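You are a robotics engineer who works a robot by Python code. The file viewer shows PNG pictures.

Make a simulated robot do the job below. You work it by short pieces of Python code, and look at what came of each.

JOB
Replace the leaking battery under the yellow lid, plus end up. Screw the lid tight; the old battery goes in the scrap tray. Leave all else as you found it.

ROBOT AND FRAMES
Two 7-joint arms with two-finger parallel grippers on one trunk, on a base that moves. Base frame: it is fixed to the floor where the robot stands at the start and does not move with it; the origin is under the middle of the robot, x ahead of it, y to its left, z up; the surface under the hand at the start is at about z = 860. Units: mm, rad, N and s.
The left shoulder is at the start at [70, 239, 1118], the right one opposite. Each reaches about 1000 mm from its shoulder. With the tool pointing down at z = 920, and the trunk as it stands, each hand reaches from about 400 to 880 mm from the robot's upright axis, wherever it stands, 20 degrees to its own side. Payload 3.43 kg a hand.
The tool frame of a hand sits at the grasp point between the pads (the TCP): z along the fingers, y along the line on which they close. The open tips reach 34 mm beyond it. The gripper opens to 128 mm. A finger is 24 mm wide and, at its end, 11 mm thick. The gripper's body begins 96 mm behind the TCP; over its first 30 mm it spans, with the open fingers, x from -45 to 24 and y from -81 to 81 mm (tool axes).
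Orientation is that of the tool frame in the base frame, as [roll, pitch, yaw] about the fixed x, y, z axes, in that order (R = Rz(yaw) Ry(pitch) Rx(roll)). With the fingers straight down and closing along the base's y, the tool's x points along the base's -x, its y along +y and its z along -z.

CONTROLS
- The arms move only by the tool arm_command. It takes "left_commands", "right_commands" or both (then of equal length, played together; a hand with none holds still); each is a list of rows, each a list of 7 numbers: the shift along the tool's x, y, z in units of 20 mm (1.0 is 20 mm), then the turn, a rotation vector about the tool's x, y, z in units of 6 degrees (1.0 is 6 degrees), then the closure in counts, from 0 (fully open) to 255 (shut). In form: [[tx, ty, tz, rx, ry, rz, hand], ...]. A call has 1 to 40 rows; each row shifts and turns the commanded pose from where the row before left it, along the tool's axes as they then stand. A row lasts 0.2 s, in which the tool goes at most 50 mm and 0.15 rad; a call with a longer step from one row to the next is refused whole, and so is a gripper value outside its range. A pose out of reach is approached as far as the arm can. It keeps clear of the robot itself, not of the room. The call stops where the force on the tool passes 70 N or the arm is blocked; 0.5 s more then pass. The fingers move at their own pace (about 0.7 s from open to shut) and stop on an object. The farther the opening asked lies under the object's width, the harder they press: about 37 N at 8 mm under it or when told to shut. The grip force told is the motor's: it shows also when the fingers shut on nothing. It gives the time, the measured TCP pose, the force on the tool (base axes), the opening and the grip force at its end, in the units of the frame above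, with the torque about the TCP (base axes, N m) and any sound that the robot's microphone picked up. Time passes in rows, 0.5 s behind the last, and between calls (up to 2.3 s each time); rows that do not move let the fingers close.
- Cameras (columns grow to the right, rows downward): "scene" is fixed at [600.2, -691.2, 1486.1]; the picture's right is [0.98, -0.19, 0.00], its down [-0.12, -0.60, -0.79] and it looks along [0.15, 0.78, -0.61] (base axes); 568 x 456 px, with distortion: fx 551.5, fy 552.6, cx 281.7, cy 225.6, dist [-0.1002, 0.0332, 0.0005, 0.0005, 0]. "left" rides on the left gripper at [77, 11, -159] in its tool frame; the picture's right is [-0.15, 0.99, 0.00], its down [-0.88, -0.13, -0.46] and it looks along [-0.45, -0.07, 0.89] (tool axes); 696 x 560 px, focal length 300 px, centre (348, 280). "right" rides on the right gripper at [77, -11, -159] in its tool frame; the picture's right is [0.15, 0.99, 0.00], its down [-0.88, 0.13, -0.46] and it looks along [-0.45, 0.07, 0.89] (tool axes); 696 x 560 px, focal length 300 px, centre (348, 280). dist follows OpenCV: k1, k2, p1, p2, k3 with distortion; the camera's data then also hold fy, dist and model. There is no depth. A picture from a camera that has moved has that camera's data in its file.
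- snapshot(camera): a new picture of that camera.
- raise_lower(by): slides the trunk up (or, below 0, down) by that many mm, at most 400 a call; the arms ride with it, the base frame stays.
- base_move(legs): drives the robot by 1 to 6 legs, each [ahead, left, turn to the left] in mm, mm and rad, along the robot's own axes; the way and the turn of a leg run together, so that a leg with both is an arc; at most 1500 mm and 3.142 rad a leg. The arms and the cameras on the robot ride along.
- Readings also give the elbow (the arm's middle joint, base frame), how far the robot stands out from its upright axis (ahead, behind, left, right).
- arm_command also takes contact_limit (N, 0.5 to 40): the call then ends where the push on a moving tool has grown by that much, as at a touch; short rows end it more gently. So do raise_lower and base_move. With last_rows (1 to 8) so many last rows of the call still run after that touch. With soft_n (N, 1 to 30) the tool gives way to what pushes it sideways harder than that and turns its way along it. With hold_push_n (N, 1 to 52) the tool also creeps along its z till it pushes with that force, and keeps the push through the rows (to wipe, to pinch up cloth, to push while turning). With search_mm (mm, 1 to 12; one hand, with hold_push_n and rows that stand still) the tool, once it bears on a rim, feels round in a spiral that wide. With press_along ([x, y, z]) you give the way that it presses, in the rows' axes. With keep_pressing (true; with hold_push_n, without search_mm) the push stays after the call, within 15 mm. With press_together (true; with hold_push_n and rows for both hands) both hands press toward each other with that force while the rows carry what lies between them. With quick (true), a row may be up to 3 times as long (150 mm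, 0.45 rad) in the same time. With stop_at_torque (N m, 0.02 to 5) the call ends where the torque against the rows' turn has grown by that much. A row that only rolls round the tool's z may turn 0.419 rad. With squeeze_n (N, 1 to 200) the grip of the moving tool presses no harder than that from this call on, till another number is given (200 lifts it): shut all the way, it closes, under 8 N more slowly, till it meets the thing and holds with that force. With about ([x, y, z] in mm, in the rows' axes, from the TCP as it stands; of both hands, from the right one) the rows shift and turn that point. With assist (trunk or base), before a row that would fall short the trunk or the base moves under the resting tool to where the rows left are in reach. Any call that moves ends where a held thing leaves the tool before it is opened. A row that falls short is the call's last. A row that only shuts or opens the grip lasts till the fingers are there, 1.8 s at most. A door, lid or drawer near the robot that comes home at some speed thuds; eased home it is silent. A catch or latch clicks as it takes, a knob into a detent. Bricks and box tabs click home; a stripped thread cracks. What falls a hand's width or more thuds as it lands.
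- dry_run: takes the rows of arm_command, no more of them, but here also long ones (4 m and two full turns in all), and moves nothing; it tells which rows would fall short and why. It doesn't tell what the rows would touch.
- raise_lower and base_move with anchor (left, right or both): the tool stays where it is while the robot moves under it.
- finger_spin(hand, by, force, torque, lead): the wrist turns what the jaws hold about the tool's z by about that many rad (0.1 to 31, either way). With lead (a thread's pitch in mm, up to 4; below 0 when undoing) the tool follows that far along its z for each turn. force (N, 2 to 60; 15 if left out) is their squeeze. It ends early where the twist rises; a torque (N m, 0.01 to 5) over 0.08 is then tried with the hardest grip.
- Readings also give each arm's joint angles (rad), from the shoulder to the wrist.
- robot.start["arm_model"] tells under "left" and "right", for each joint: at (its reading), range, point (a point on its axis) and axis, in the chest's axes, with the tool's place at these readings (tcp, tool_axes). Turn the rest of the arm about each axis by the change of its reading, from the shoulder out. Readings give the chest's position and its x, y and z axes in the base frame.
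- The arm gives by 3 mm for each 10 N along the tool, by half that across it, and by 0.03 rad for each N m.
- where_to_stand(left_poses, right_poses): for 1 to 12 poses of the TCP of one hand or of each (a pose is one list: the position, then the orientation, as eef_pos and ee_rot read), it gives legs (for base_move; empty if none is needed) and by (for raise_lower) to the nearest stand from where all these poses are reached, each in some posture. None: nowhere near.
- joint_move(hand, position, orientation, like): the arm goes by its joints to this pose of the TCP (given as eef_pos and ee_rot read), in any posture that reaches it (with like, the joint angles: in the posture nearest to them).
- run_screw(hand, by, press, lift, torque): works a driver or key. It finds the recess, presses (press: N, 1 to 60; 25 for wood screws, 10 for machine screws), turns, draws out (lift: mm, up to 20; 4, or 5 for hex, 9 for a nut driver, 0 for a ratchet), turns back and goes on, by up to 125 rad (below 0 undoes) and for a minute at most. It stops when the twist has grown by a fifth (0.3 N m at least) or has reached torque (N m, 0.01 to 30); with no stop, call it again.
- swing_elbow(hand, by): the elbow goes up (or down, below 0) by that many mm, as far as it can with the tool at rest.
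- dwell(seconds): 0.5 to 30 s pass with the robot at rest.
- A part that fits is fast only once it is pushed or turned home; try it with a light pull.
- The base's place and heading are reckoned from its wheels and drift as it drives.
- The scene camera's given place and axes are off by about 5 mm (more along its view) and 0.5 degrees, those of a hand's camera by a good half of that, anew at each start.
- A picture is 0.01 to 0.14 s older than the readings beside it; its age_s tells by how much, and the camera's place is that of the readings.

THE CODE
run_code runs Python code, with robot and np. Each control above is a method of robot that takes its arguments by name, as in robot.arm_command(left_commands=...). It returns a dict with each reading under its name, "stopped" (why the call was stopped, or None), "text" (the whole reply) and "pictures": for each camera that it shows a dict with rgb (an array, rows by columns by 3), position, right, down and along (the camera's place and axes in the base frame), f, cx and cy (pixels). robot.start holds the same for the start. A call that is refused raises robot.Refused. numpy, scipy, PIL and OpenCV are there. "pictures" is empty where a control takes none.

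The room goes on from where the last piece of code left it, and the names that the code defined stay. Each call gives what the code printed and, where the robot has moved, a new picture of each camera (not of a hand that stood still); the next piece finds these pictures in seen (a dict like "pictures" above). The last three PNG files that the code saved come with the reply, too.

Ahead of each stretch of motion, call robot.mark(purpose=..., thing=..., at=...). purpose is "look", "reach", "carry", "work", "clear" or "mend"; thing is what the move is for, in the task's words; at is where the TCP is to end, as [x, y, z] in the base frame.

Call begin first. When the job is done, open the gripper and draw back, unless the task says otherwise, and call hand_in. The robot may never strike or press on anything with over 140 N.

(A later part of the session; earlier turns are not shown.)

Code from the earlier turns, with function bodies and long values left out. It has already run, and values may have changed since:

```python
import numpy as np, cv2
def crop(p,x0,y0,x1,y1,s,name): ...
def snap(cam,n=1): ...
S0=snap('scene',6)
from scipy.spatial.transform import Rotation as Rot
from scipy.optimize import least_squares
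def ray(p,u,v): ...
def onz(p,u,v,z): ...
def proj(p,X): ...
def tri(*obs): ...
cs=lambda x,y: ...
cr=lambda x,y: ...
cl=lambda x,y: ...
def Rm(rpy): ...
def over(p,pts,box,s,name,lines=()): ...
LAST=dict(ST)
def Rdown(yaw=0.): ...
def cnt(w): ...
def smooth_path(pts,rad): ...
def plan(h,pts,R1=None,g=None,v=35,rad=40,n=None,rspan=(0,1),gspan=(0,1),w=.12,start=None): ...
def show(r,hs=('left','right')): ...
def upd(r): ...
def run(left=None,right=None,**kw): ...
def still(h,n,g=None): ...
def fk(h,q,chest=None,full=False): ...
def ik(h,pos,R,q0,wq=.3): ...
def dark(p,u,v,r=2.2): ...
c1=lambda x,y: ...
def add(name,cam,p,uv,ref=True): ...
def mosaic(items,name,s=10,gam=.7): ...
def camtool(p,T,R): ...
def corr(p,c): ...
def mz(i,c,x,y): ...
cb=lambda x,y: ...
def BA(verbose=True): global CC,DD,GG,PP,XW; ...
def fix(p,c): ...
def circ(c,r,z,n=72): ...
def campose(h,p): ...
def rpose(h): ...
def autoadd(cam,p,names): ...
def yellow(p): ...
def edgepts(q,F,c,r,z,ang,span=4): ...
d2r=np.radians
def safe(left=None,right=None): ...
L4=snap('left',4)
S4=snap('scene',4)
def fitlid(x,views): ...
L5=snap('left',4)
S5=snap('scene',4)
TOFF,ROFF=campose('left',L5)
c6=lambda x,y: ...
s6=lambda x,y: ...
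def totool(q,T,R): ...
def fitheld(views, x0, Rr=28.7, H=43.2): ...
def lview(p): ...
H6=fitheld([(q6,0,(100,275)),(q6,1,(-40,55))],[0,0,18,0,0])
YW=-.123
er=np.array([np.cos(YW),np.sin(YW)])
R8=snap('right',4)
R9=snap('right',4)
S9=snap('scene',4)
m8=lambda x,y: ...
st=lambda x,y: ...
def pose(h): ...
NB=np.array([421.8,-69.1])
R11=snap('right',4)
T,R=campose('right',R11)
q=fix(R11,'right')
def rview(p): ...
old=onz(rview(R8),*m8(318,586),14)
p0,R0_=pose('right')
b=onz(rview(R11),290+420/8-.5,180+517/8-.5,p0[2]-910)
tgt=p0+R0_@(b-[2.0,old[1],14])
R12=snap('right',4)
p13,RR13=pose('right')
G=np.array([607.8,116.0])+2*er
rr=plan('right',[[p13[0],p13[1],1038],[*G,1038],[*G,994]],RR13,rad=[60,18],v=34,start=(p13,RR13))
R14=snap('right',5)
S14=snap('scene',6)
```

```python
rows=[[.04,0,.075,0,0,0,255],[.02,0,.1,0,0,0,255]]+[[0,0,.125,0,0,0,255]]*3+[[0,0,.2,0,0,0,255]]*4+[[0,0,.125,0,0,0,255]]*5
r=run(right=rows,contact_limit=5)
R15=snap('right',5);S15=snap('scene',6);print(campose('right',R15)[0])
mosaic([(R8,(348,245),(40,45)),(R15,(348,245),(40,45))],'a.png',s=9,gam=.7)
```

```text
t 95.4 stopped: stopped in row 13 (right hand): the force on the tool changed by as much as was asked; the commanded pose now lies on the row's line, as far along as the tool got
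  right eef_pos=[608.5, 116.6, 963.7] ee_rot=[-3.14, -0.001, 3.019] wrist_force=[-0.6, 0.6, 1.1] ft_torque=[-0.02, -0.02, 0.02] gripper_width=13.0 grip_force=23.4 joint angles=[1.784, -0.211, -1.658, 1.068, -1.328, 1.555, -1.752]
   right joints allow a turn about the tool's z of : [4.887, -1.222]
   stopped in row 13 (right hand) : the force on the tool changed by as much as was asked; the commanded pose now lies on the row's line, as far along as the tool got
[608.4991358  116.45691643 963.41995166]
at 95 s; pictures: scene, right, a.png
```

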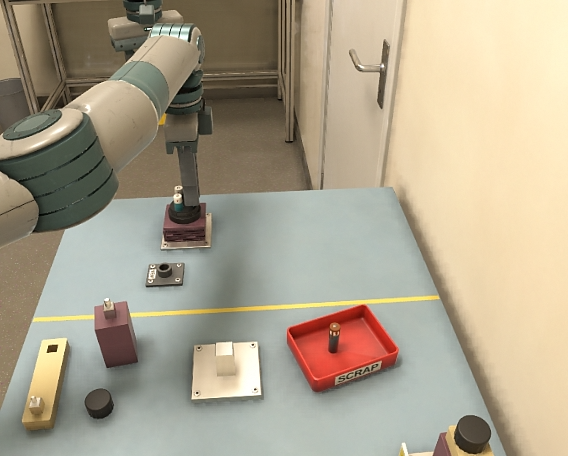

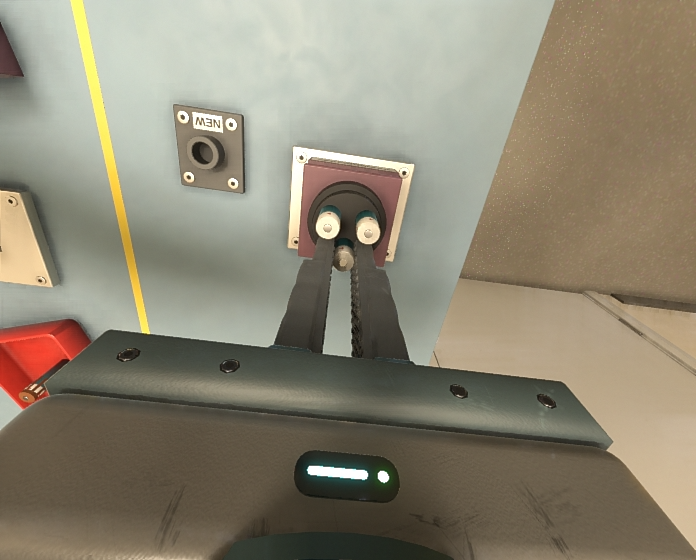

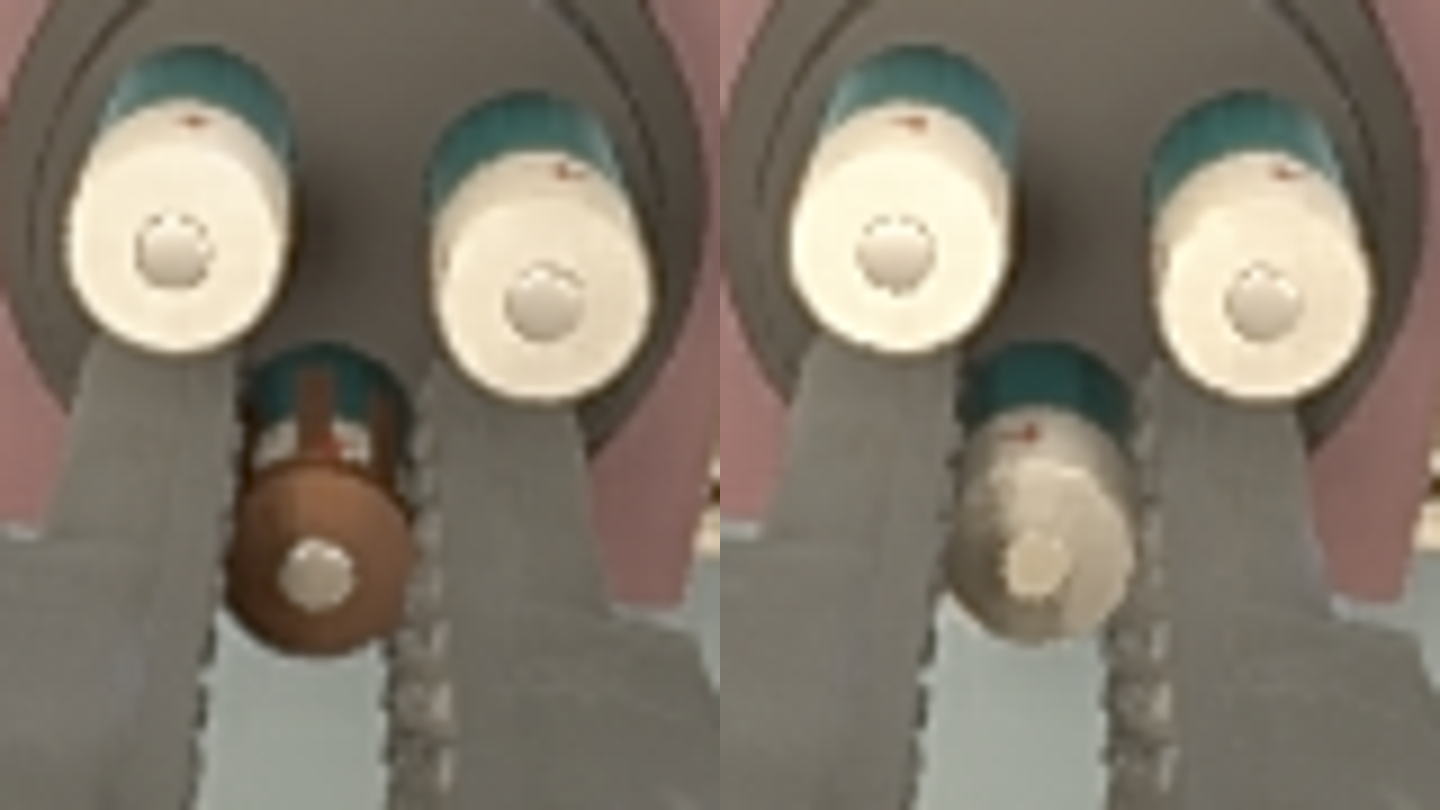

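```python
L15=snap('left',4);q=lview(L15);fitheld([(q,0,(100,275)),(q,1,(-40,55))],H6)
robot.mark(purpose='clear',thing='new battery',at=[490,-75,1060])
r=run(right=still('right',1,cnt(30)))
p0,R0_=pose('right')
rr=plan('right',[[p0[0],p0[1],1045],[490,-75,1060]],None,rad=40,n=13,start=(p0,R0_))
YL=np.arctan2(-ROFF[1,0],-ROFF[0,0]);print(YL)
l=still('left',7)+plan('left',[[593,118.1,1042],[593,118.1,1020]],Rdown(YL),rad=16,n=13)
rr=rr+still('right',len(l)-len(rr))
safe(left=l,right=rr)
robot.mark(purpose='carry',thing='yellow lid',at=[593,118.1,978])
r=run(left=l,right=rr)
L16=snap('left',5);R16=snap('right',5);S16=snap('scene',6);T,R=campose('left',L16);print(T,R.round(4))
C0=np.array([593,118.0])
for p,k,box,s_,nm in((R16,'right',(450,240,600,390),7,'a.png'),(S16,'scene',(145,135,225,235),11,'b.png')):
    q=fix(p,k);over(q,[],box,s_,nm,[proj(q,circ(C0,28.7,z)) for z in(910.7,T[2]-62.4,T[2]-19.2)])
```

```text
held [-3.49 -0.56 20.81] [0.25 4.59] 0.21 [0.894 0.134 0.868 0.003 0.021]
t 96.2 stopped: None
  right eef_pos=[608.6, 115.4, 964.9] ee_rot=[-3.14, -0.001, 3.019] wrist_force=[0.4, -0.9, -0.3] ft_torque=[-0.02, 0.0, 0.01] gripper_width=30.0 grip_force=0.0 joint angles=[1.784, -0.209, -1.658, 1.068, -1.328, 1.555, -1.752]
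   left_mean force : [0.26, 0.0, -0.36]
   right_mean force : [-0.07, -0.03, 0.29]
   right joints allow a turn about the tool's z of : [4.887, -1.222]
1.811900410839369
t 100.6 stopped: None
  left eef_pos=[592.5, 117.6, 1020.7] ee_rot=[3.14, 0.001, -1.329] wrist_force=[0.1, -0.4, 0.0] ft_torque=[-0.01, 0.01, -0.01] gripper_width=56.2 grip_force=28.8 joint angles=[-0.92, 2.56, 1.0, 1.77, 2.07, -1.321, 2.78]
  right eef_pos=[489.5, -74.6, 1058.3] ee_rot=[-3.14, -0.001, 3.019] wrist_force=[0.2, 0.1, 0.6] ft_torque=[0.07, 0.0, 0.02] gripper_width=30.0 grip_force=0.1 joint angles=[1.95, 0.291, -1.527, 1.861, -1.182, 1.611, -1.435]
   left joints allow a turn about the tool's z of : [5.76, -0.175]
   right joints allow a turn about the tool's z of : [5.236, -1.571]
[ 592.34707377  116.47604259 1020.07256978] [[ 2.383e-01 -9.712e-01 -2.800e-03]
 [-9.712e-01 -2.383e-01  6.000e-04]
 [-1.300e-03  2.600e-03 -1.000e+00]]
at 101 s; pictures: scene, right, left, a.png, b.png
```

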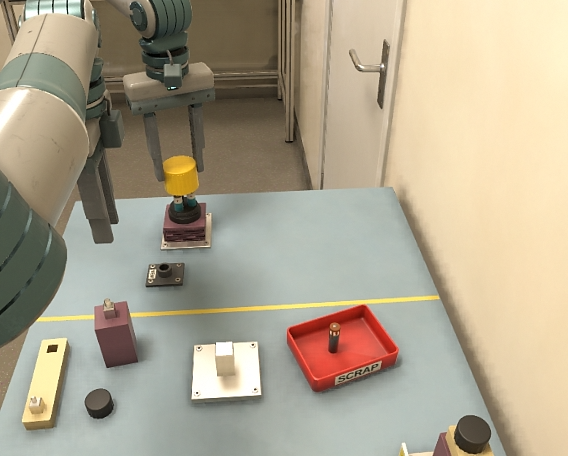

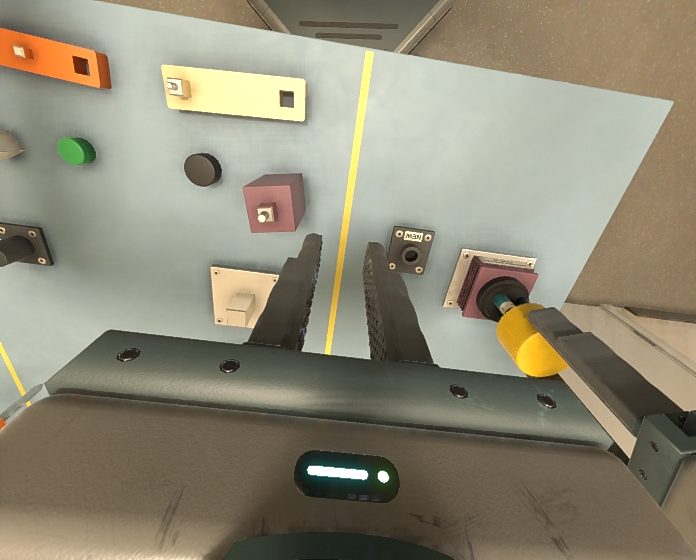

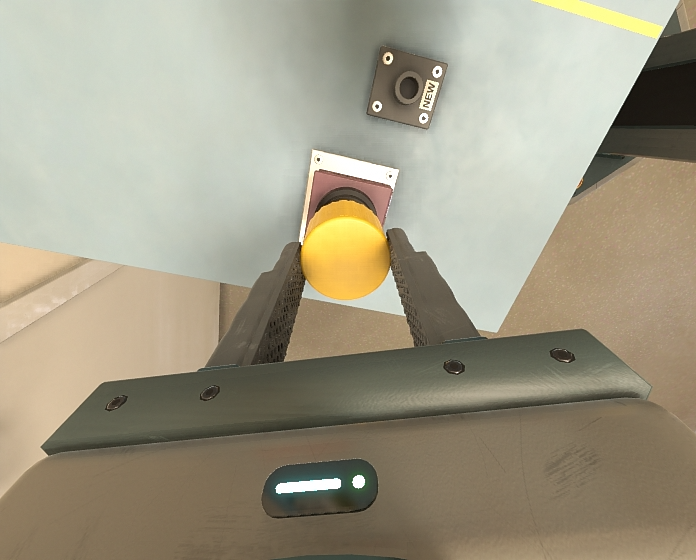

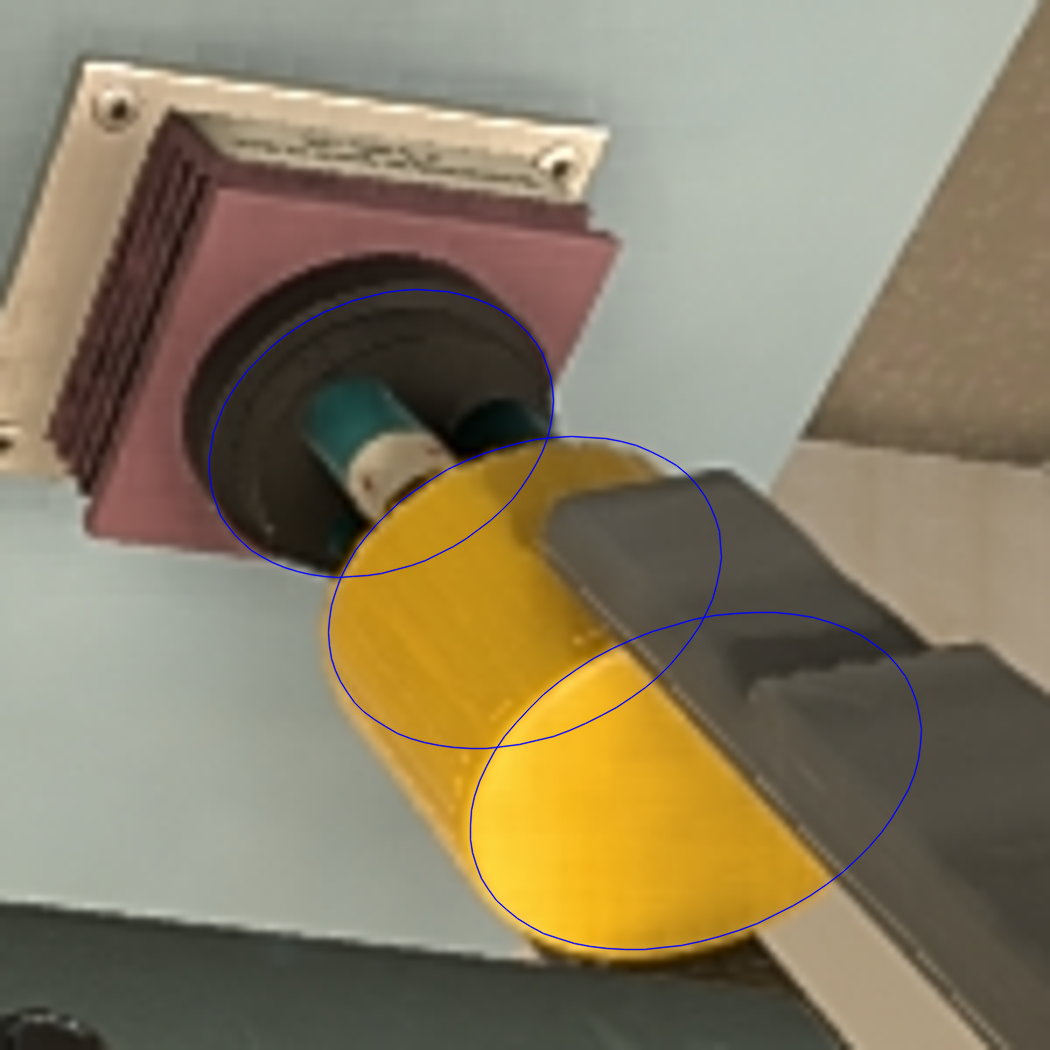

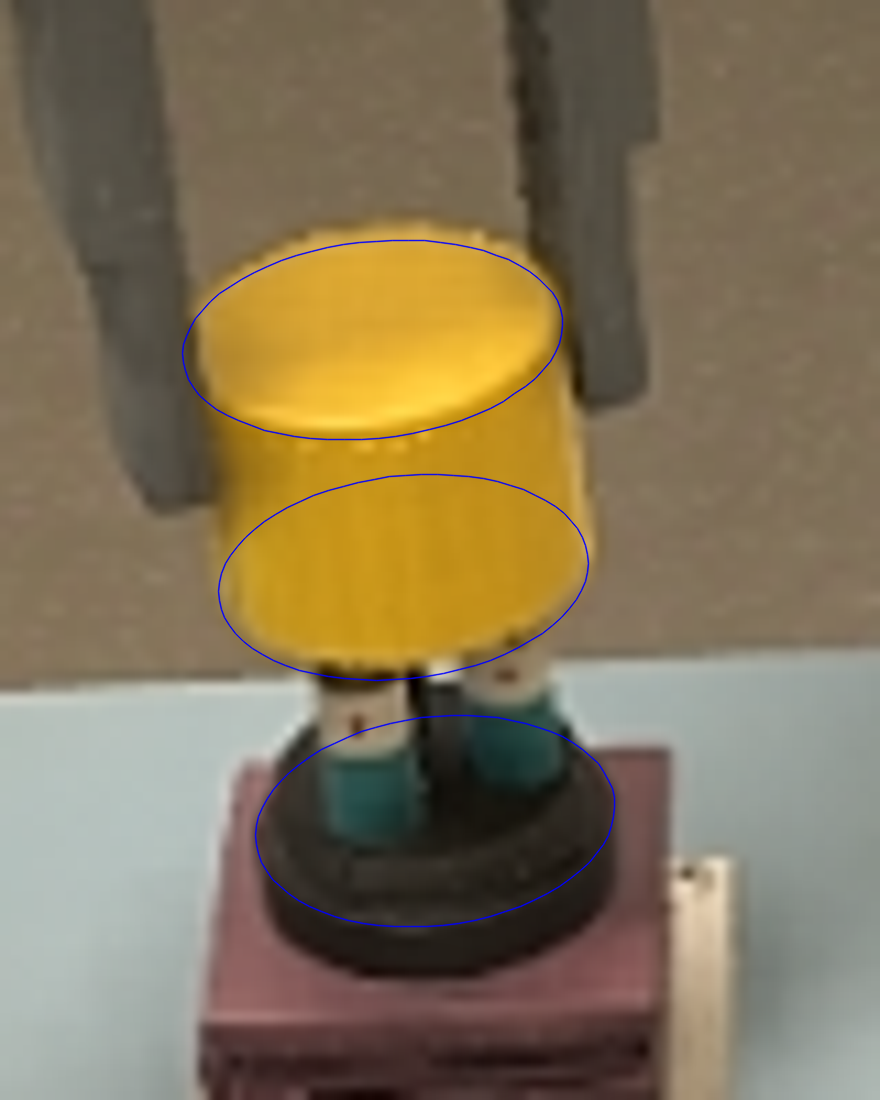

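```python
def pnp(p,cam,names):
    q=fix(p,cam);U=[]
    for n in names:
        uv=proj(q,XW[n])[0];u2=dark(p,*uv,r=2.8);U.append(dark(p,*u2,r=2.0))
    X=np.array([XW[n] for n in names]);U=np.array(U)
    s=least_squares(lambda c:np.r_[((proj(corr(q,c),X)-U)/.3).ravel(),c[:3]/.8,c[3:]/.0015],np.zeros(6),x_scale='jac')
    q2=corr(q,s.x);d=q2['position']-q['position'];print(cam,'shift',d.round(2),'rms',s.fun.std().round(2),'tcp',(campose(cam,p)[0]+d).round(2));return q2
nn=['n1','n2','n3','n4','p1','p4']
qL=pnp(L16,'left',nn);qR=pnp(R16,'right',nn+['p2']);qS=fix(S16,'scene')
q5w=pnp(L5,'left',nn);q4w=pnp(L4,'left',nn)
W=np.diag([1.,-1,-1]);O=np.array([593,118,0.])
tw=lambda q:totool(q,O,W)   # angles run the other way in this frame
def rep(x,H=43.2):
    b=x[:3]+Rot.from_rotvec([x[3],x[4],0]).apply([0,0,H]);print('  top',(O+W@x[:3]).round(2),'bottom',(O+W@b).round(2))
def fitw(views,x0,Rt=28.5,Rb=29.,H=43.2,sg=.03):
    x=np.array(x0,float);fr=lambda x:(x[:3],Rot.from_rotvec([x[3],x[4],0]).as_matrix())
    for it in range(3):
        E=[(q,z*H,(Rb if z else Rt),edgepts(totool(q,*fr(x)),yellow(q),[0,0],(Rb if z else Rt),z*H,-d2r(np.linspace(*ang,20)),3)) for q,z,ang in views]
        f=lambda x:np.r_[[np.linalg.norm(onz(totool(q,*fr(x)),*uv,z)[:2])-Rr for q,z,Rr,U in E for uv in U],.3*x[3:]/sg]
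        s_=least_squares(f,x,loss='soft_l1',f_scale=.5);x=s_.x
    print(np.degrees(x[3:]).round(2),s_.fun.std().round(2));rep(x,H);return x
x16=fitw([(tw(qL),0,(15,185)),(tw(qL),1,(230,315)),(tw(qS),0,(35,140)),(tw(qS),1,(215,325)),(tw(qR),1,(175,290)),(tw(qR),0,(15,55))],[0,0,-1002,0,0])
x5=fitw([(tw(q5w),0,(15,185)),(tw(q5w),1,(230,315)),(tw(fix(S5,'scene')),0,(35,140)),(tw(fix(S5,'scene')),1,(215,325))],[0,0,-963,0,0])
x16b=fitw([(tw(qL),0,(15,185)),(tw(qL),1,(230,315)),(tw(qS),0,(35,140)),(tw(qS),1,(215,325))],[0,0,-1002,0,0])
x4=fitw([(tw(q4w),0,(-30,130)),(tw(q4w),1,(195,265)),(tw(fix(S4,'scene')),0,(55,115)),(tw(fix(S4,'scene')),1,(215,300))],[0,0,-958,0,0])
```

```text
left shift [-0.02  0.79  0.16] rms 0.57 tcp [ 592.33  117.27 1020.24]
right shift [0.9  0.47 0.21] rms 0.5 tcp [ 489.18  -74.72 1059.42]
left shift [-0.24 -0.23 -0.54] rms 0.84 tcp [592.13 117.44 965.18]
left shift [ 0.14 -0.05 -0.86] rms 1.8 tcp [593.18 118.21 960.47]
[-1.08  2.18] 0.44
  top [ 592.22  117.99 1003.37] bottom [593.86 117.18 960.2 ]
[0.26 1.66] 0.41
  top [591.82 117.81 964.26] bottom [593.08 118.   921.08]
[-0.96  2.22] 0.37
  top [ 592.05  118.04 1003.31] bottom [593.72 117.32 960.15]
[0.6  0.61] 0.37
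  top [592.43 118.37 958.95] bottom [592.89 118.82 915.76]
at 101 s; pictures: none, as the robot has not moved
```

```python
p0=np.array([592.4,117.3,1020.3]);_,R0_=pose('left')
Rt=Rot.from_rotvec([.008,0,0]).as_matrix()@R0_
l=plan('left',[[592.4,117.6,1012],[592.4,117.6,990]],Rt,n=6,rad=4,start=(p0,R0_),rspan=(0,.5))
dn=Rt.T@np.array([0,0,-1.])
l+=[[*(dn*2.5/20),0,0,0,255]]*9
l=[[float(x) for x in row] for row in l]
safe(left=l)
r=run(left=l,contact_limit=5)
L17=snap('left',5);S17=snap('scene',6);qL=pnp(L17,'left',nn)
mosaic([(S4,(184,205),(25,32)),(S17,(184,205),(25,32)),(S0,(184,205),(25,32))],'a.png',s=10,gam=.8)
```

```text
t 104.0 stopped: stopped in row 13 (left hand): the force on the tool changed by as much as was asked; the commanded pose now lies on the row's line, as far along as the tool got
  left eef_pos=[592.6, 118.9, 977.2] ee_rot=[3.138, 0.01, -1.328] wrist_force=[0.1, 0.3, 1.3] ft_torque=[-0.03, 0.08, -0.03] gripper_width=56.2 grip_force=29.3 joint angles=[-0.974, 2.562, 0.969, 1.803, 2.011, -1.255, 2.813]
   left joints allow a turn about the tool's z of : [5.76, -0.175]
   stopped in row 13 (left hand) : the force on the tool changed by as much as was asked; the commanded pose now lies on the row's line, as far along as the tool got
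left shift [ 0.1  -0.35  0.35] rms 0.77 tcp [592.55 118.19 977.3 ]
at 104 s; pictures: scene, left, a.png
```

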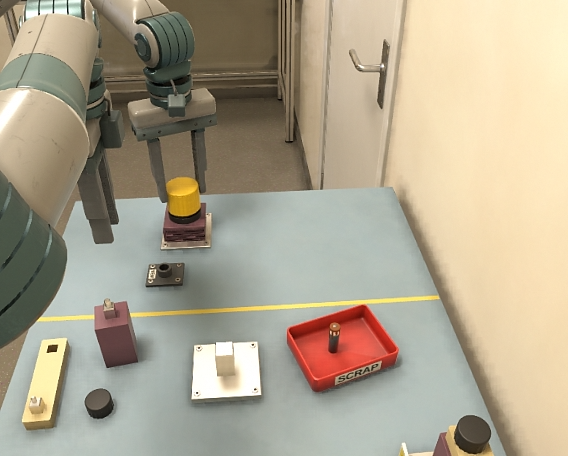

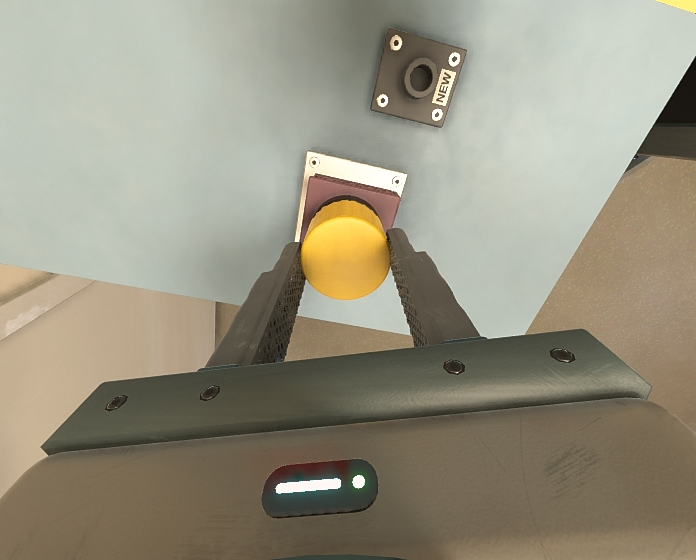

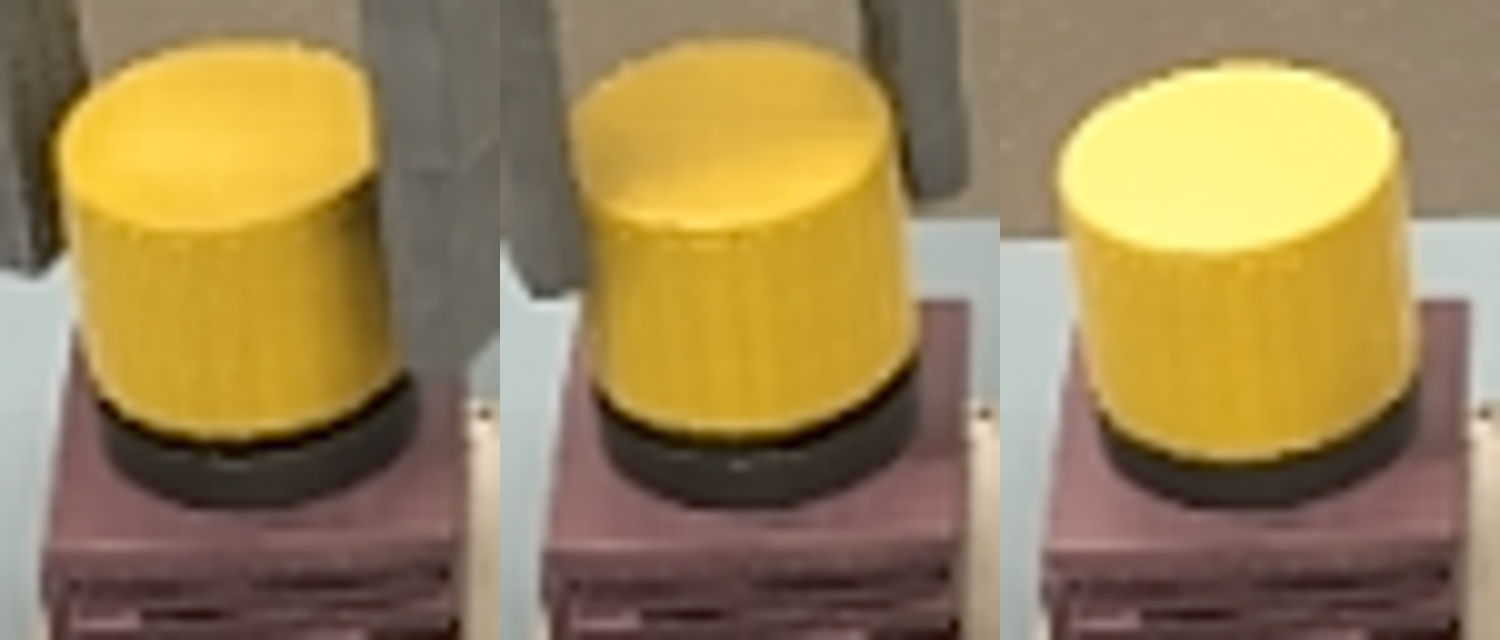

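```python
def roll(total,g,step=.4,dz=0.):
    n=int(np.ceil(abs(total)/step))+1;w=np.ones(n);w[0]=w[-1]=.5;w/=w.sum()
    return [[0,0,float(dz*k/20),0,0,float(total*k/np.radians(6)),g] for k in w]
robot.mark(purpose='work',thing='yellow lid',at=[592.6,118.2,975])
l=still('left',2)+roll(5.5,255,step=.33)
safe(left=l)
r=run(left=l,hold_push_n=5,stop_at_torque=.4)
L18=snap('left',5);S18=snap('scene',6);print(campose('left',L18))
mosaic([(S17,(184,205),(25,32)),(S18,(184,205),(25,32)),(S0,(184,205),(25,32))],'a.png',s=10,gam=.8)
```

```text
t 108.9 stopped: None
  left eef_pos=[593.5, 119.2, 975.0] ee_rot=[3.141, 0.0, -0.541] wrist_force=[1.5, 2.8, 2.6] ft_torque=[-0.34, 0.04, 0.05] gripper_width=56.2 grip_force=28.5 joint angles=[-1.175, 2.478, 1.271, 1.81, 1.857, -1.454, -2.601]
   left joints allow a turn about the tool's z of : [0.349, -5.585]
(array([591.96208162, 118.82900479, 974.09239744]), array([[ 8.55742093e-01, -5.17402611e-01, -9.02157404e-05],
       [-5.17402615e-01, -8.55742054e-01, -2.65063050e-04],
       [ 5.99429110e-05,  2.73503469e-04, -9.99999961e-01]]))
at 109 s; pictures: scene, left, a.png
```

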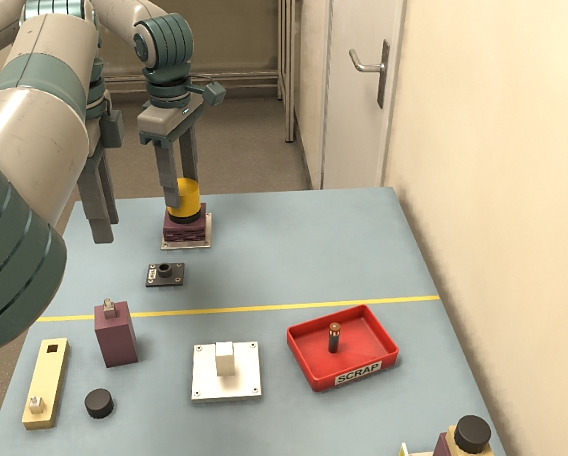

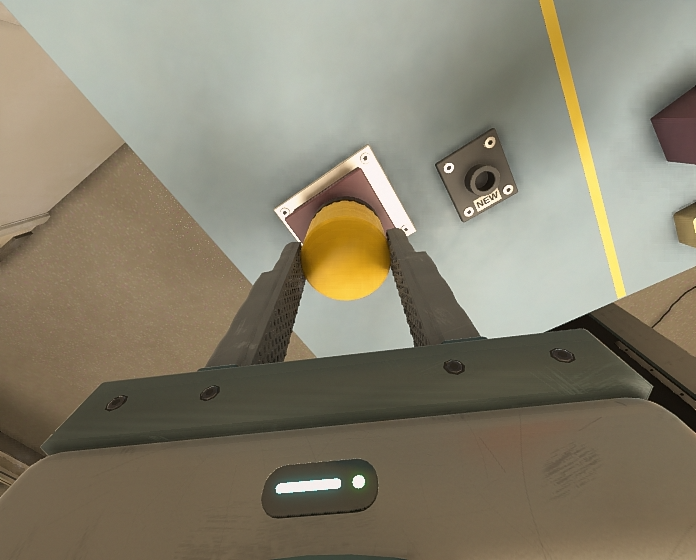

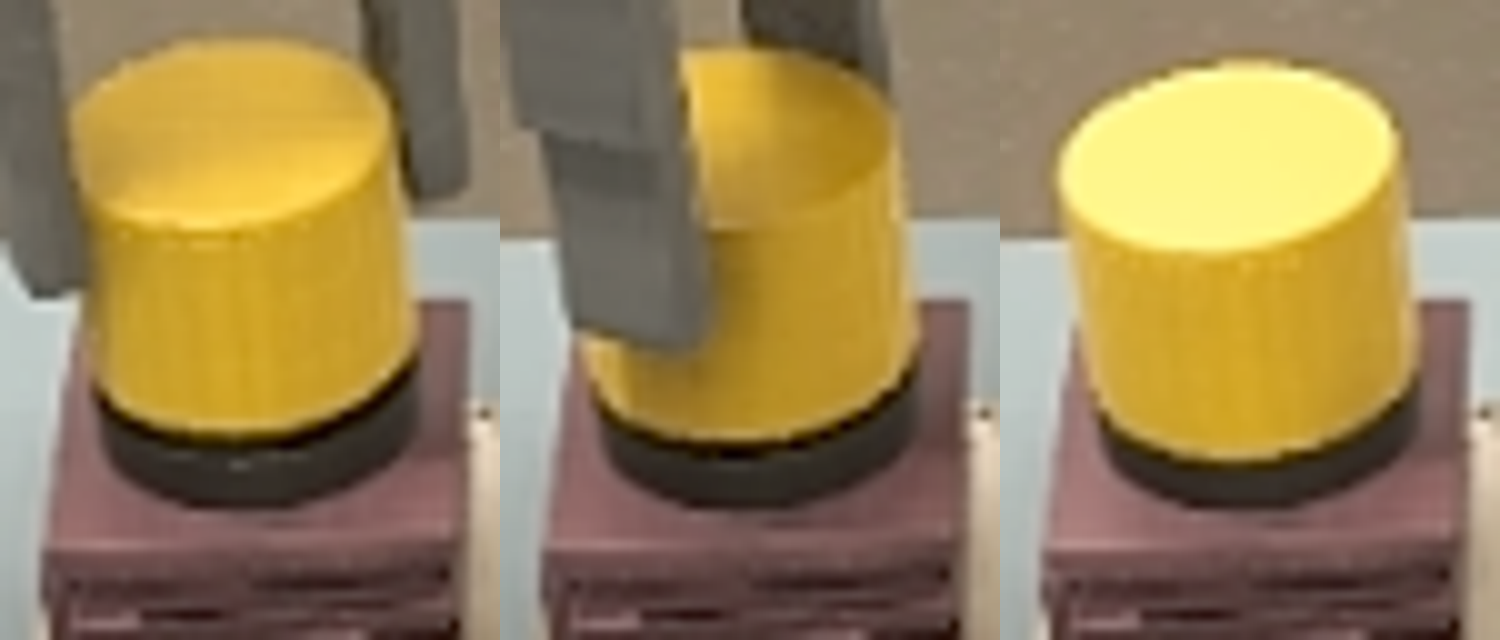

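```python
OP=cnt(70)
def rewind(ang,z):
    r=run(left=still('left',1,OP))
    p0,R0_=pose('left');print('free',p0.round(1),R0_[:,2].round(4))
    yaw=np.arctan2(-R0_[1,0],-R0_[0,0]);R1_=Rdown(yaw+.13)
    d=np.array([592.9,118.2,p0[2]])-p0
    first=[[float(v) for v in (*(R0_.T@d*.7/20),*(Rot.from_matrix(R0_.T@R1_).as_rotvec()/np.radians(6)),OP)]]
    l=first+roll(-(ang-.13),OP,step=.41,dz=p0[2]-z)+still('left',1,255)
    safe(left=l)
    return run(left=l,squeeze_n=200)
r=rewind(5.3,959)
print(pose('left'))
```

```text
t 109.9 stopped: None
  left eef_pos=[593.3, 119.2, 974.8] ee_rot=[3.14, 0.0, -0.545] wrist_force=[0.1, -0.1, -0.5] ft_torque=[-0.02, 0.02, 0.0] gripper_width=70.2 grip_force=0.0 joint angles=[-1.175, 2.477, 1.271, 1.81, 1.859, -1.452, -2.604]
   left_mean force : [0.4, 0.49, 0.21]
   right_mean force : [-0.02, -0.07, 0.12]
   left joints allow a turn about the tool's z of : [0.349, -5.585]
free [592.6 119.  974.4] [-0.0013 -0.0012 -1.    ]
t 114.2 stopped: None
  left eef_pos=[592.4, 118.2, 958.7] ee_rot=[3.142, 0.01, -1.525] wrist_force=[0.3, 0.6, 0.0] ft_torque=[0.03, -0.03, -0.01] gripper_width=56.2 grip_force=37.2 joint angles=[-1.012, 2.557, 0.977, 1.817, 1.967, -1.239, 2.642]
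   left joints allow a turn about the tool's z of : [5.585, -0.349]
(array([592.39413774, 117.20424458, 958.26978251]), array([[ 4.50354943e-02, -9.98985361e-01, -2.29932903e-04],
       [-9.98930073e-01, -4.50354215e-02,  1.05128750e-02],
       [-1.05125634e-02, -2.43765632e-04, -9.99944712e-01]]))
at 114 s; pictures: scene, left
```

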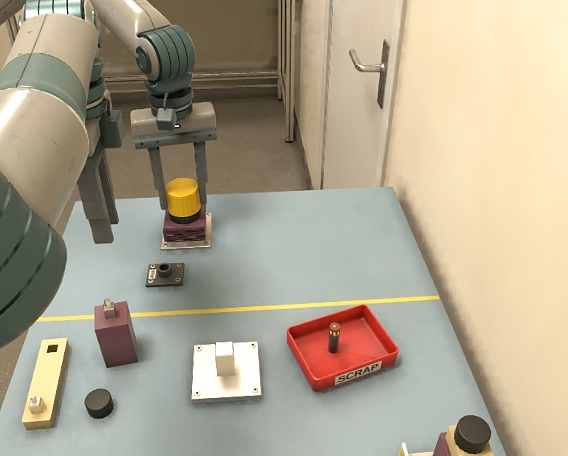

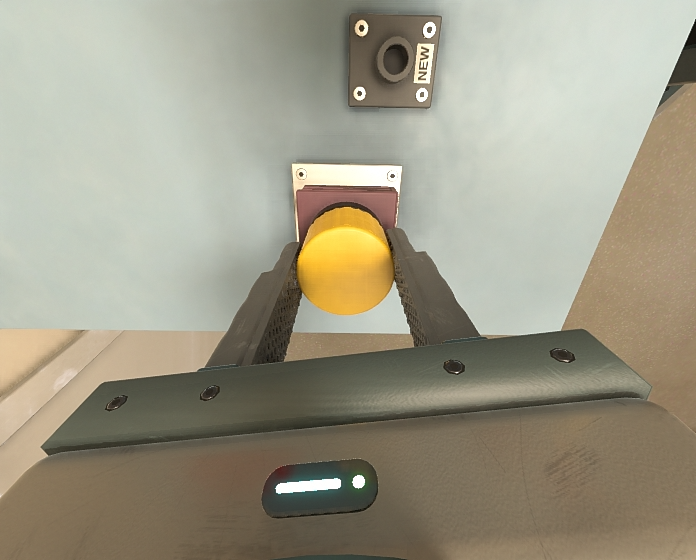

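```python
l=roll(5.4,255,step=.4,dz=1.7);safe(left=l)
r=run(left=l,stop_at_torque=.3)
S19=snap('scene',6)
if r['stopped'] is None:
    r=rewind(5.5,955)
L20=snap('left',5);S20=snap('scene',6);qL=pnp(L20,'left',nn);qS=fix(S20,'scene')
x20=fitw([(tw(qL),0,(15,175)),(tw(qL),1,(230,305)),(tw(qS),0,(35,140)),(tw(qS),1,(225,325))],[0,0,-956,0,0],sg=.003)
mosaic([(S18,(184,205),(25,32)),(S20,(184,205),(25,32)),(S0,(184,205),(25,32))],'a.png',s=10,gam=.8)
```

```text
t 117.8 stopped: None
  left eef_pos=[593.0, 118.0, 956.7] ee_rot=[3.141, -0.001, -0.648] wrist_force=[3.0, 0.8, 0.8] ft_torque=[-0.07, -0.05, 0.01] gripper_width=56.2 grip_force=37.4 joint angles=[-1.131, 2.498, 1.157, 1.822, 1.876, -1.356, -2.717]
   left joints allow a turn about the tool's z of : [0.175, -5.76]
t 118.4 stopped: None
  left eef_pos=[592.6, 117.8, 956.6] ee_rot=[-3.133, 0.001, -0.651] wrist_force=[0.4, -1.3, -1.0] ft_torque=[0.0, -0.01, 0.0] gripper_width=70.3 grip_force=0.1 joint angles=[-1.129, 2.501, 1.155, 1.82, 1.873, -1.36, -2.716]
   left_mean force : [1.16, 0.2, -0.01]
   right_mean force : [0.08, -0.06, -0.11]
   left joints allow a turn about the tool's z of : [0.175, -5.76]
free [592.8 117.5 956.4] [ 0.0028  0.008  -1.    ]
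t 122.9 stopped: None
  left eef_pos=[592.0, 118.9, 955.1] ee_rot=[3.137, -0.001, -1.427] wrist_force=[-0.4, 0.3, 0.9] ft_torque=[0.02, -0.06, 0.04] gripper_width=56.7 grip_force=36.8 joint angles=[-1.004, 2.557, 0.955, 1.817, 1.983, -1.215, 2.726]
   left joints allow a turn about the tool's z of : [5.76, -0.175]
left shift [-0.39  0.87  0.27] rms 1.44 tcp [592.48 117.94 955.18]
[-0.14 -0.  ] 0.35
  top [592.66 118.35 956.38] bottom [592.65 118.24 913.18]
at 123 s; pictures: scene, left, a.png
```

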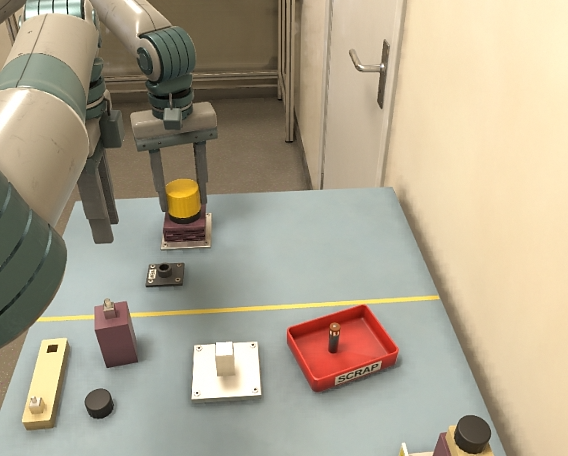

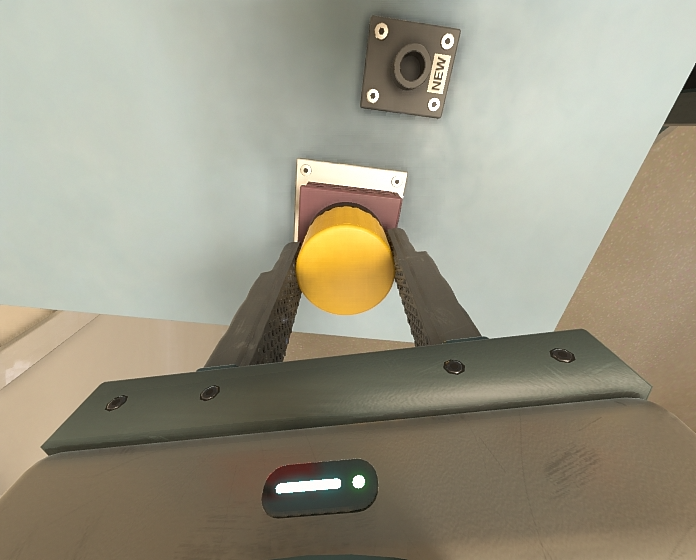

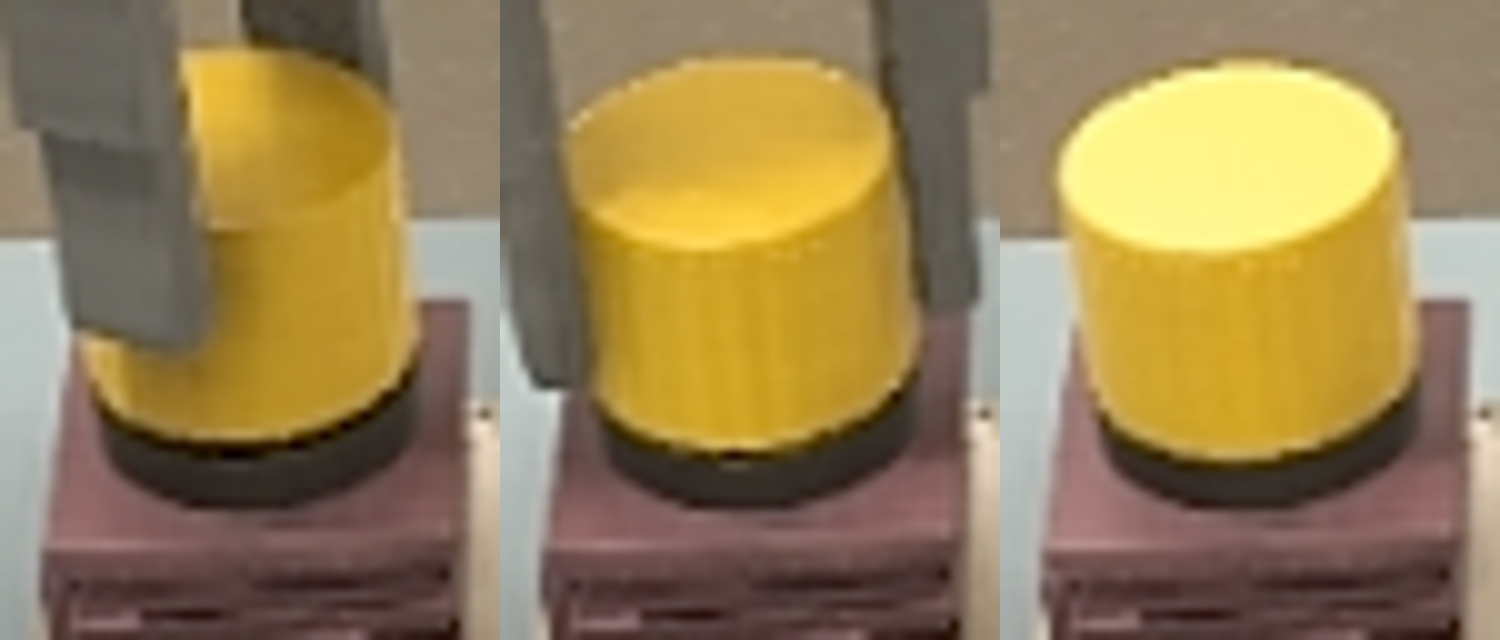

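```python
def steps(a,g=255): return [[0,0,float(k*2/(2*np.pi)/20),0,0,float(k/np.radians(6)),g] for k in a]
a=[.2]+[.4]*9+[.3,.2,.15,.1]+[.06]*17;print(sum(a))
l=steps(a);safe(left=l)
y0=LAST['left_ee_rot'][2]
r=run(left=l,stop_at_torque=.3)
print('turned',(y0-r['left_ee_rot'][2])%(2*np.pi))
S21=snap('scene',6)
mosaic([(S20,(184,205),(25,32)),(S21,(184,205),(25,32)),(S0,(184,205),(25,32))],'a.png',s=10,gam=.8)
```

```text
5.57
t 127.3 stopped: stopped in row 17 (left hand): the torque grew by the amount asked; the commanded pose is now the measured one
  left eef_pos=[592.6, 117.2, 954.5] ee_rot=[3.135, -0.001, 0.183] wrist_force=[0.7, 0.0, 1.0] ft_torque=[0.01, -0.04, -0.29] gripper_width=56.7 grip_force=37.0 joint angles=[-1.086, 2.513, 1.082, 1.824, 1.908, -1.3, -1.904]
   left joints allow a turn about the tool's z of : [1.047, -4.887]
   stopped in row 17 (left hand) : the torque grew by the amount asked; the commanded pose is now the measured one
turned 4.673185307179586
at 127 s; pictures: scene, left, a.png
```

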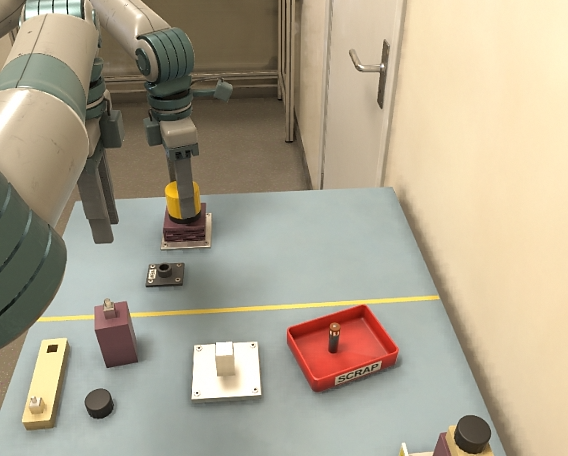

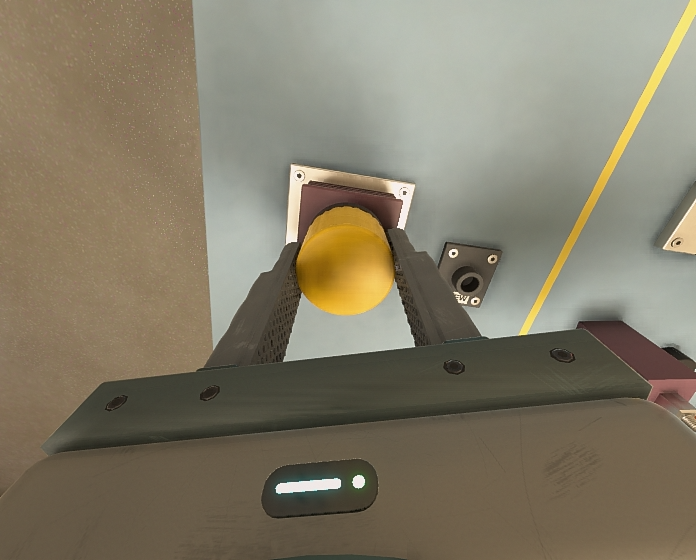

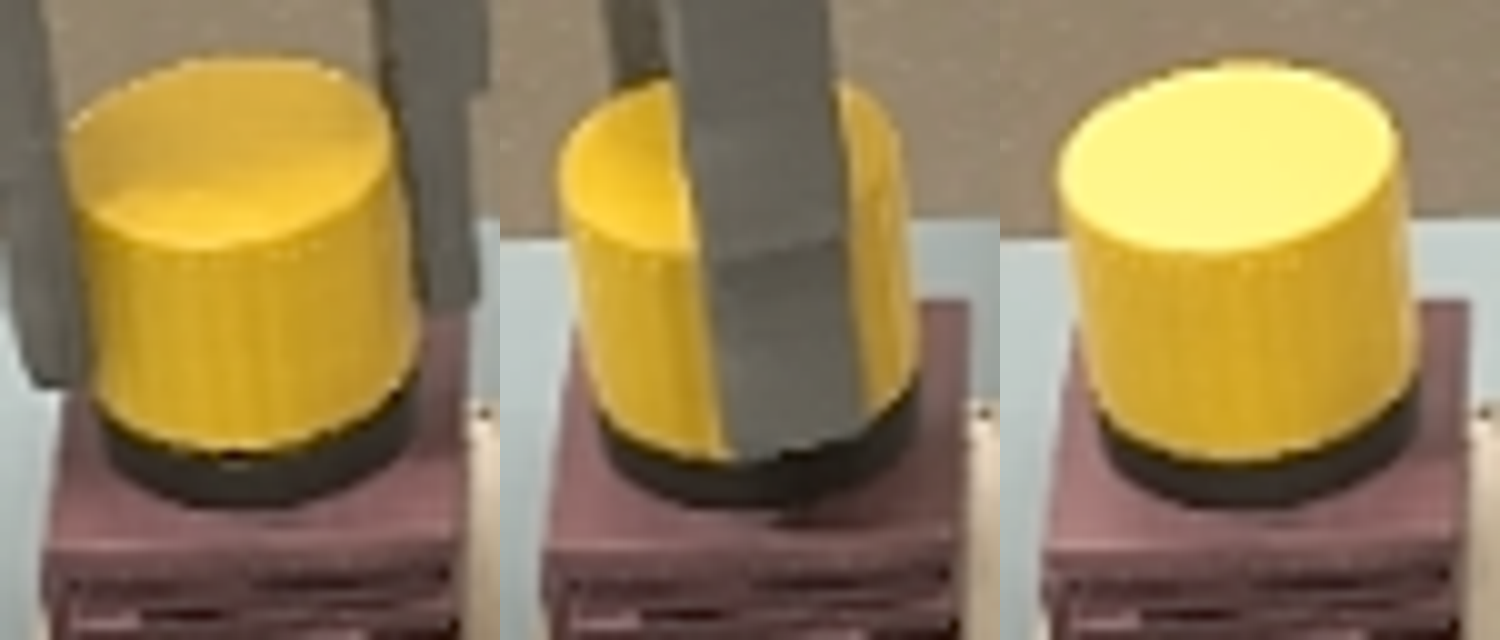

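```python
print(campose('left',snap('left'))[1][:2,0])
r=run(left=steps([.02]*4))
print('turned',(y0-r['left_ee_rot'][2])%(2*np.pi))
```

```text
[0.98324832 0.18226586]
t 128.5 stopped: None
  left eef_pos=[592.6, 117.2, 954.4] ee_rot=[3.137, -0.002, 0.127] wrist_force=[0.5, 0.2, 0.6] ft_torque=[0.05, -0.07, 0.37] gripper_width=56.7 grip_force=36.9 joint angles=[-1.087, 2.512, 1.086, 1.824, 1.906, -1.302, -1.96]
   left joints allow a turn about the tool's z of : [1.047, -4.887]
turned 4.729185307179586
at 128 s; pictures: scene, left
```

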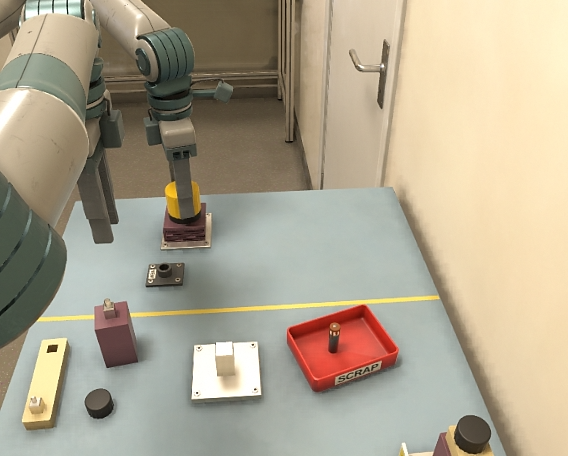

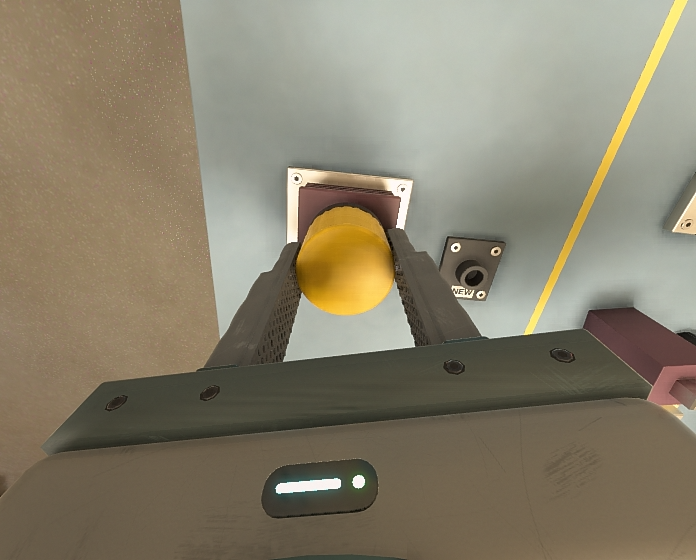

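```python
La=snap('left',4)
r=run(left=steps([.025]*5))
print('turned',(y0-r['left_ee_rot'][2])%(2*np.pi))
Lb=snap('left',4)
mosaic([(La,(346,235),(55,40)),(Lb,(346,235),(55,40))],'a.png',s=7,gam=1.3)
```

```text
t 129.8 stopped: None
  left eef_pos=[592.7, 117.2, 954.4] ee_rot=[3.137, 0.004, 0.03] wrist_force=[-0.4, -1.3, 0.7] ft_torque=[0.04, 0.16, 1.19] gripper_width=56.7 grip_force=37.2 joint angles=[-1.094, 2.512, 1.094, 1.82, 1.906, -1.311, -2.058]
   left joints allow a turn about the tool's z of : [0.873, -5.061]
turned 4.826185307179586
at 130 s; pictures: scene, left, a.png
```

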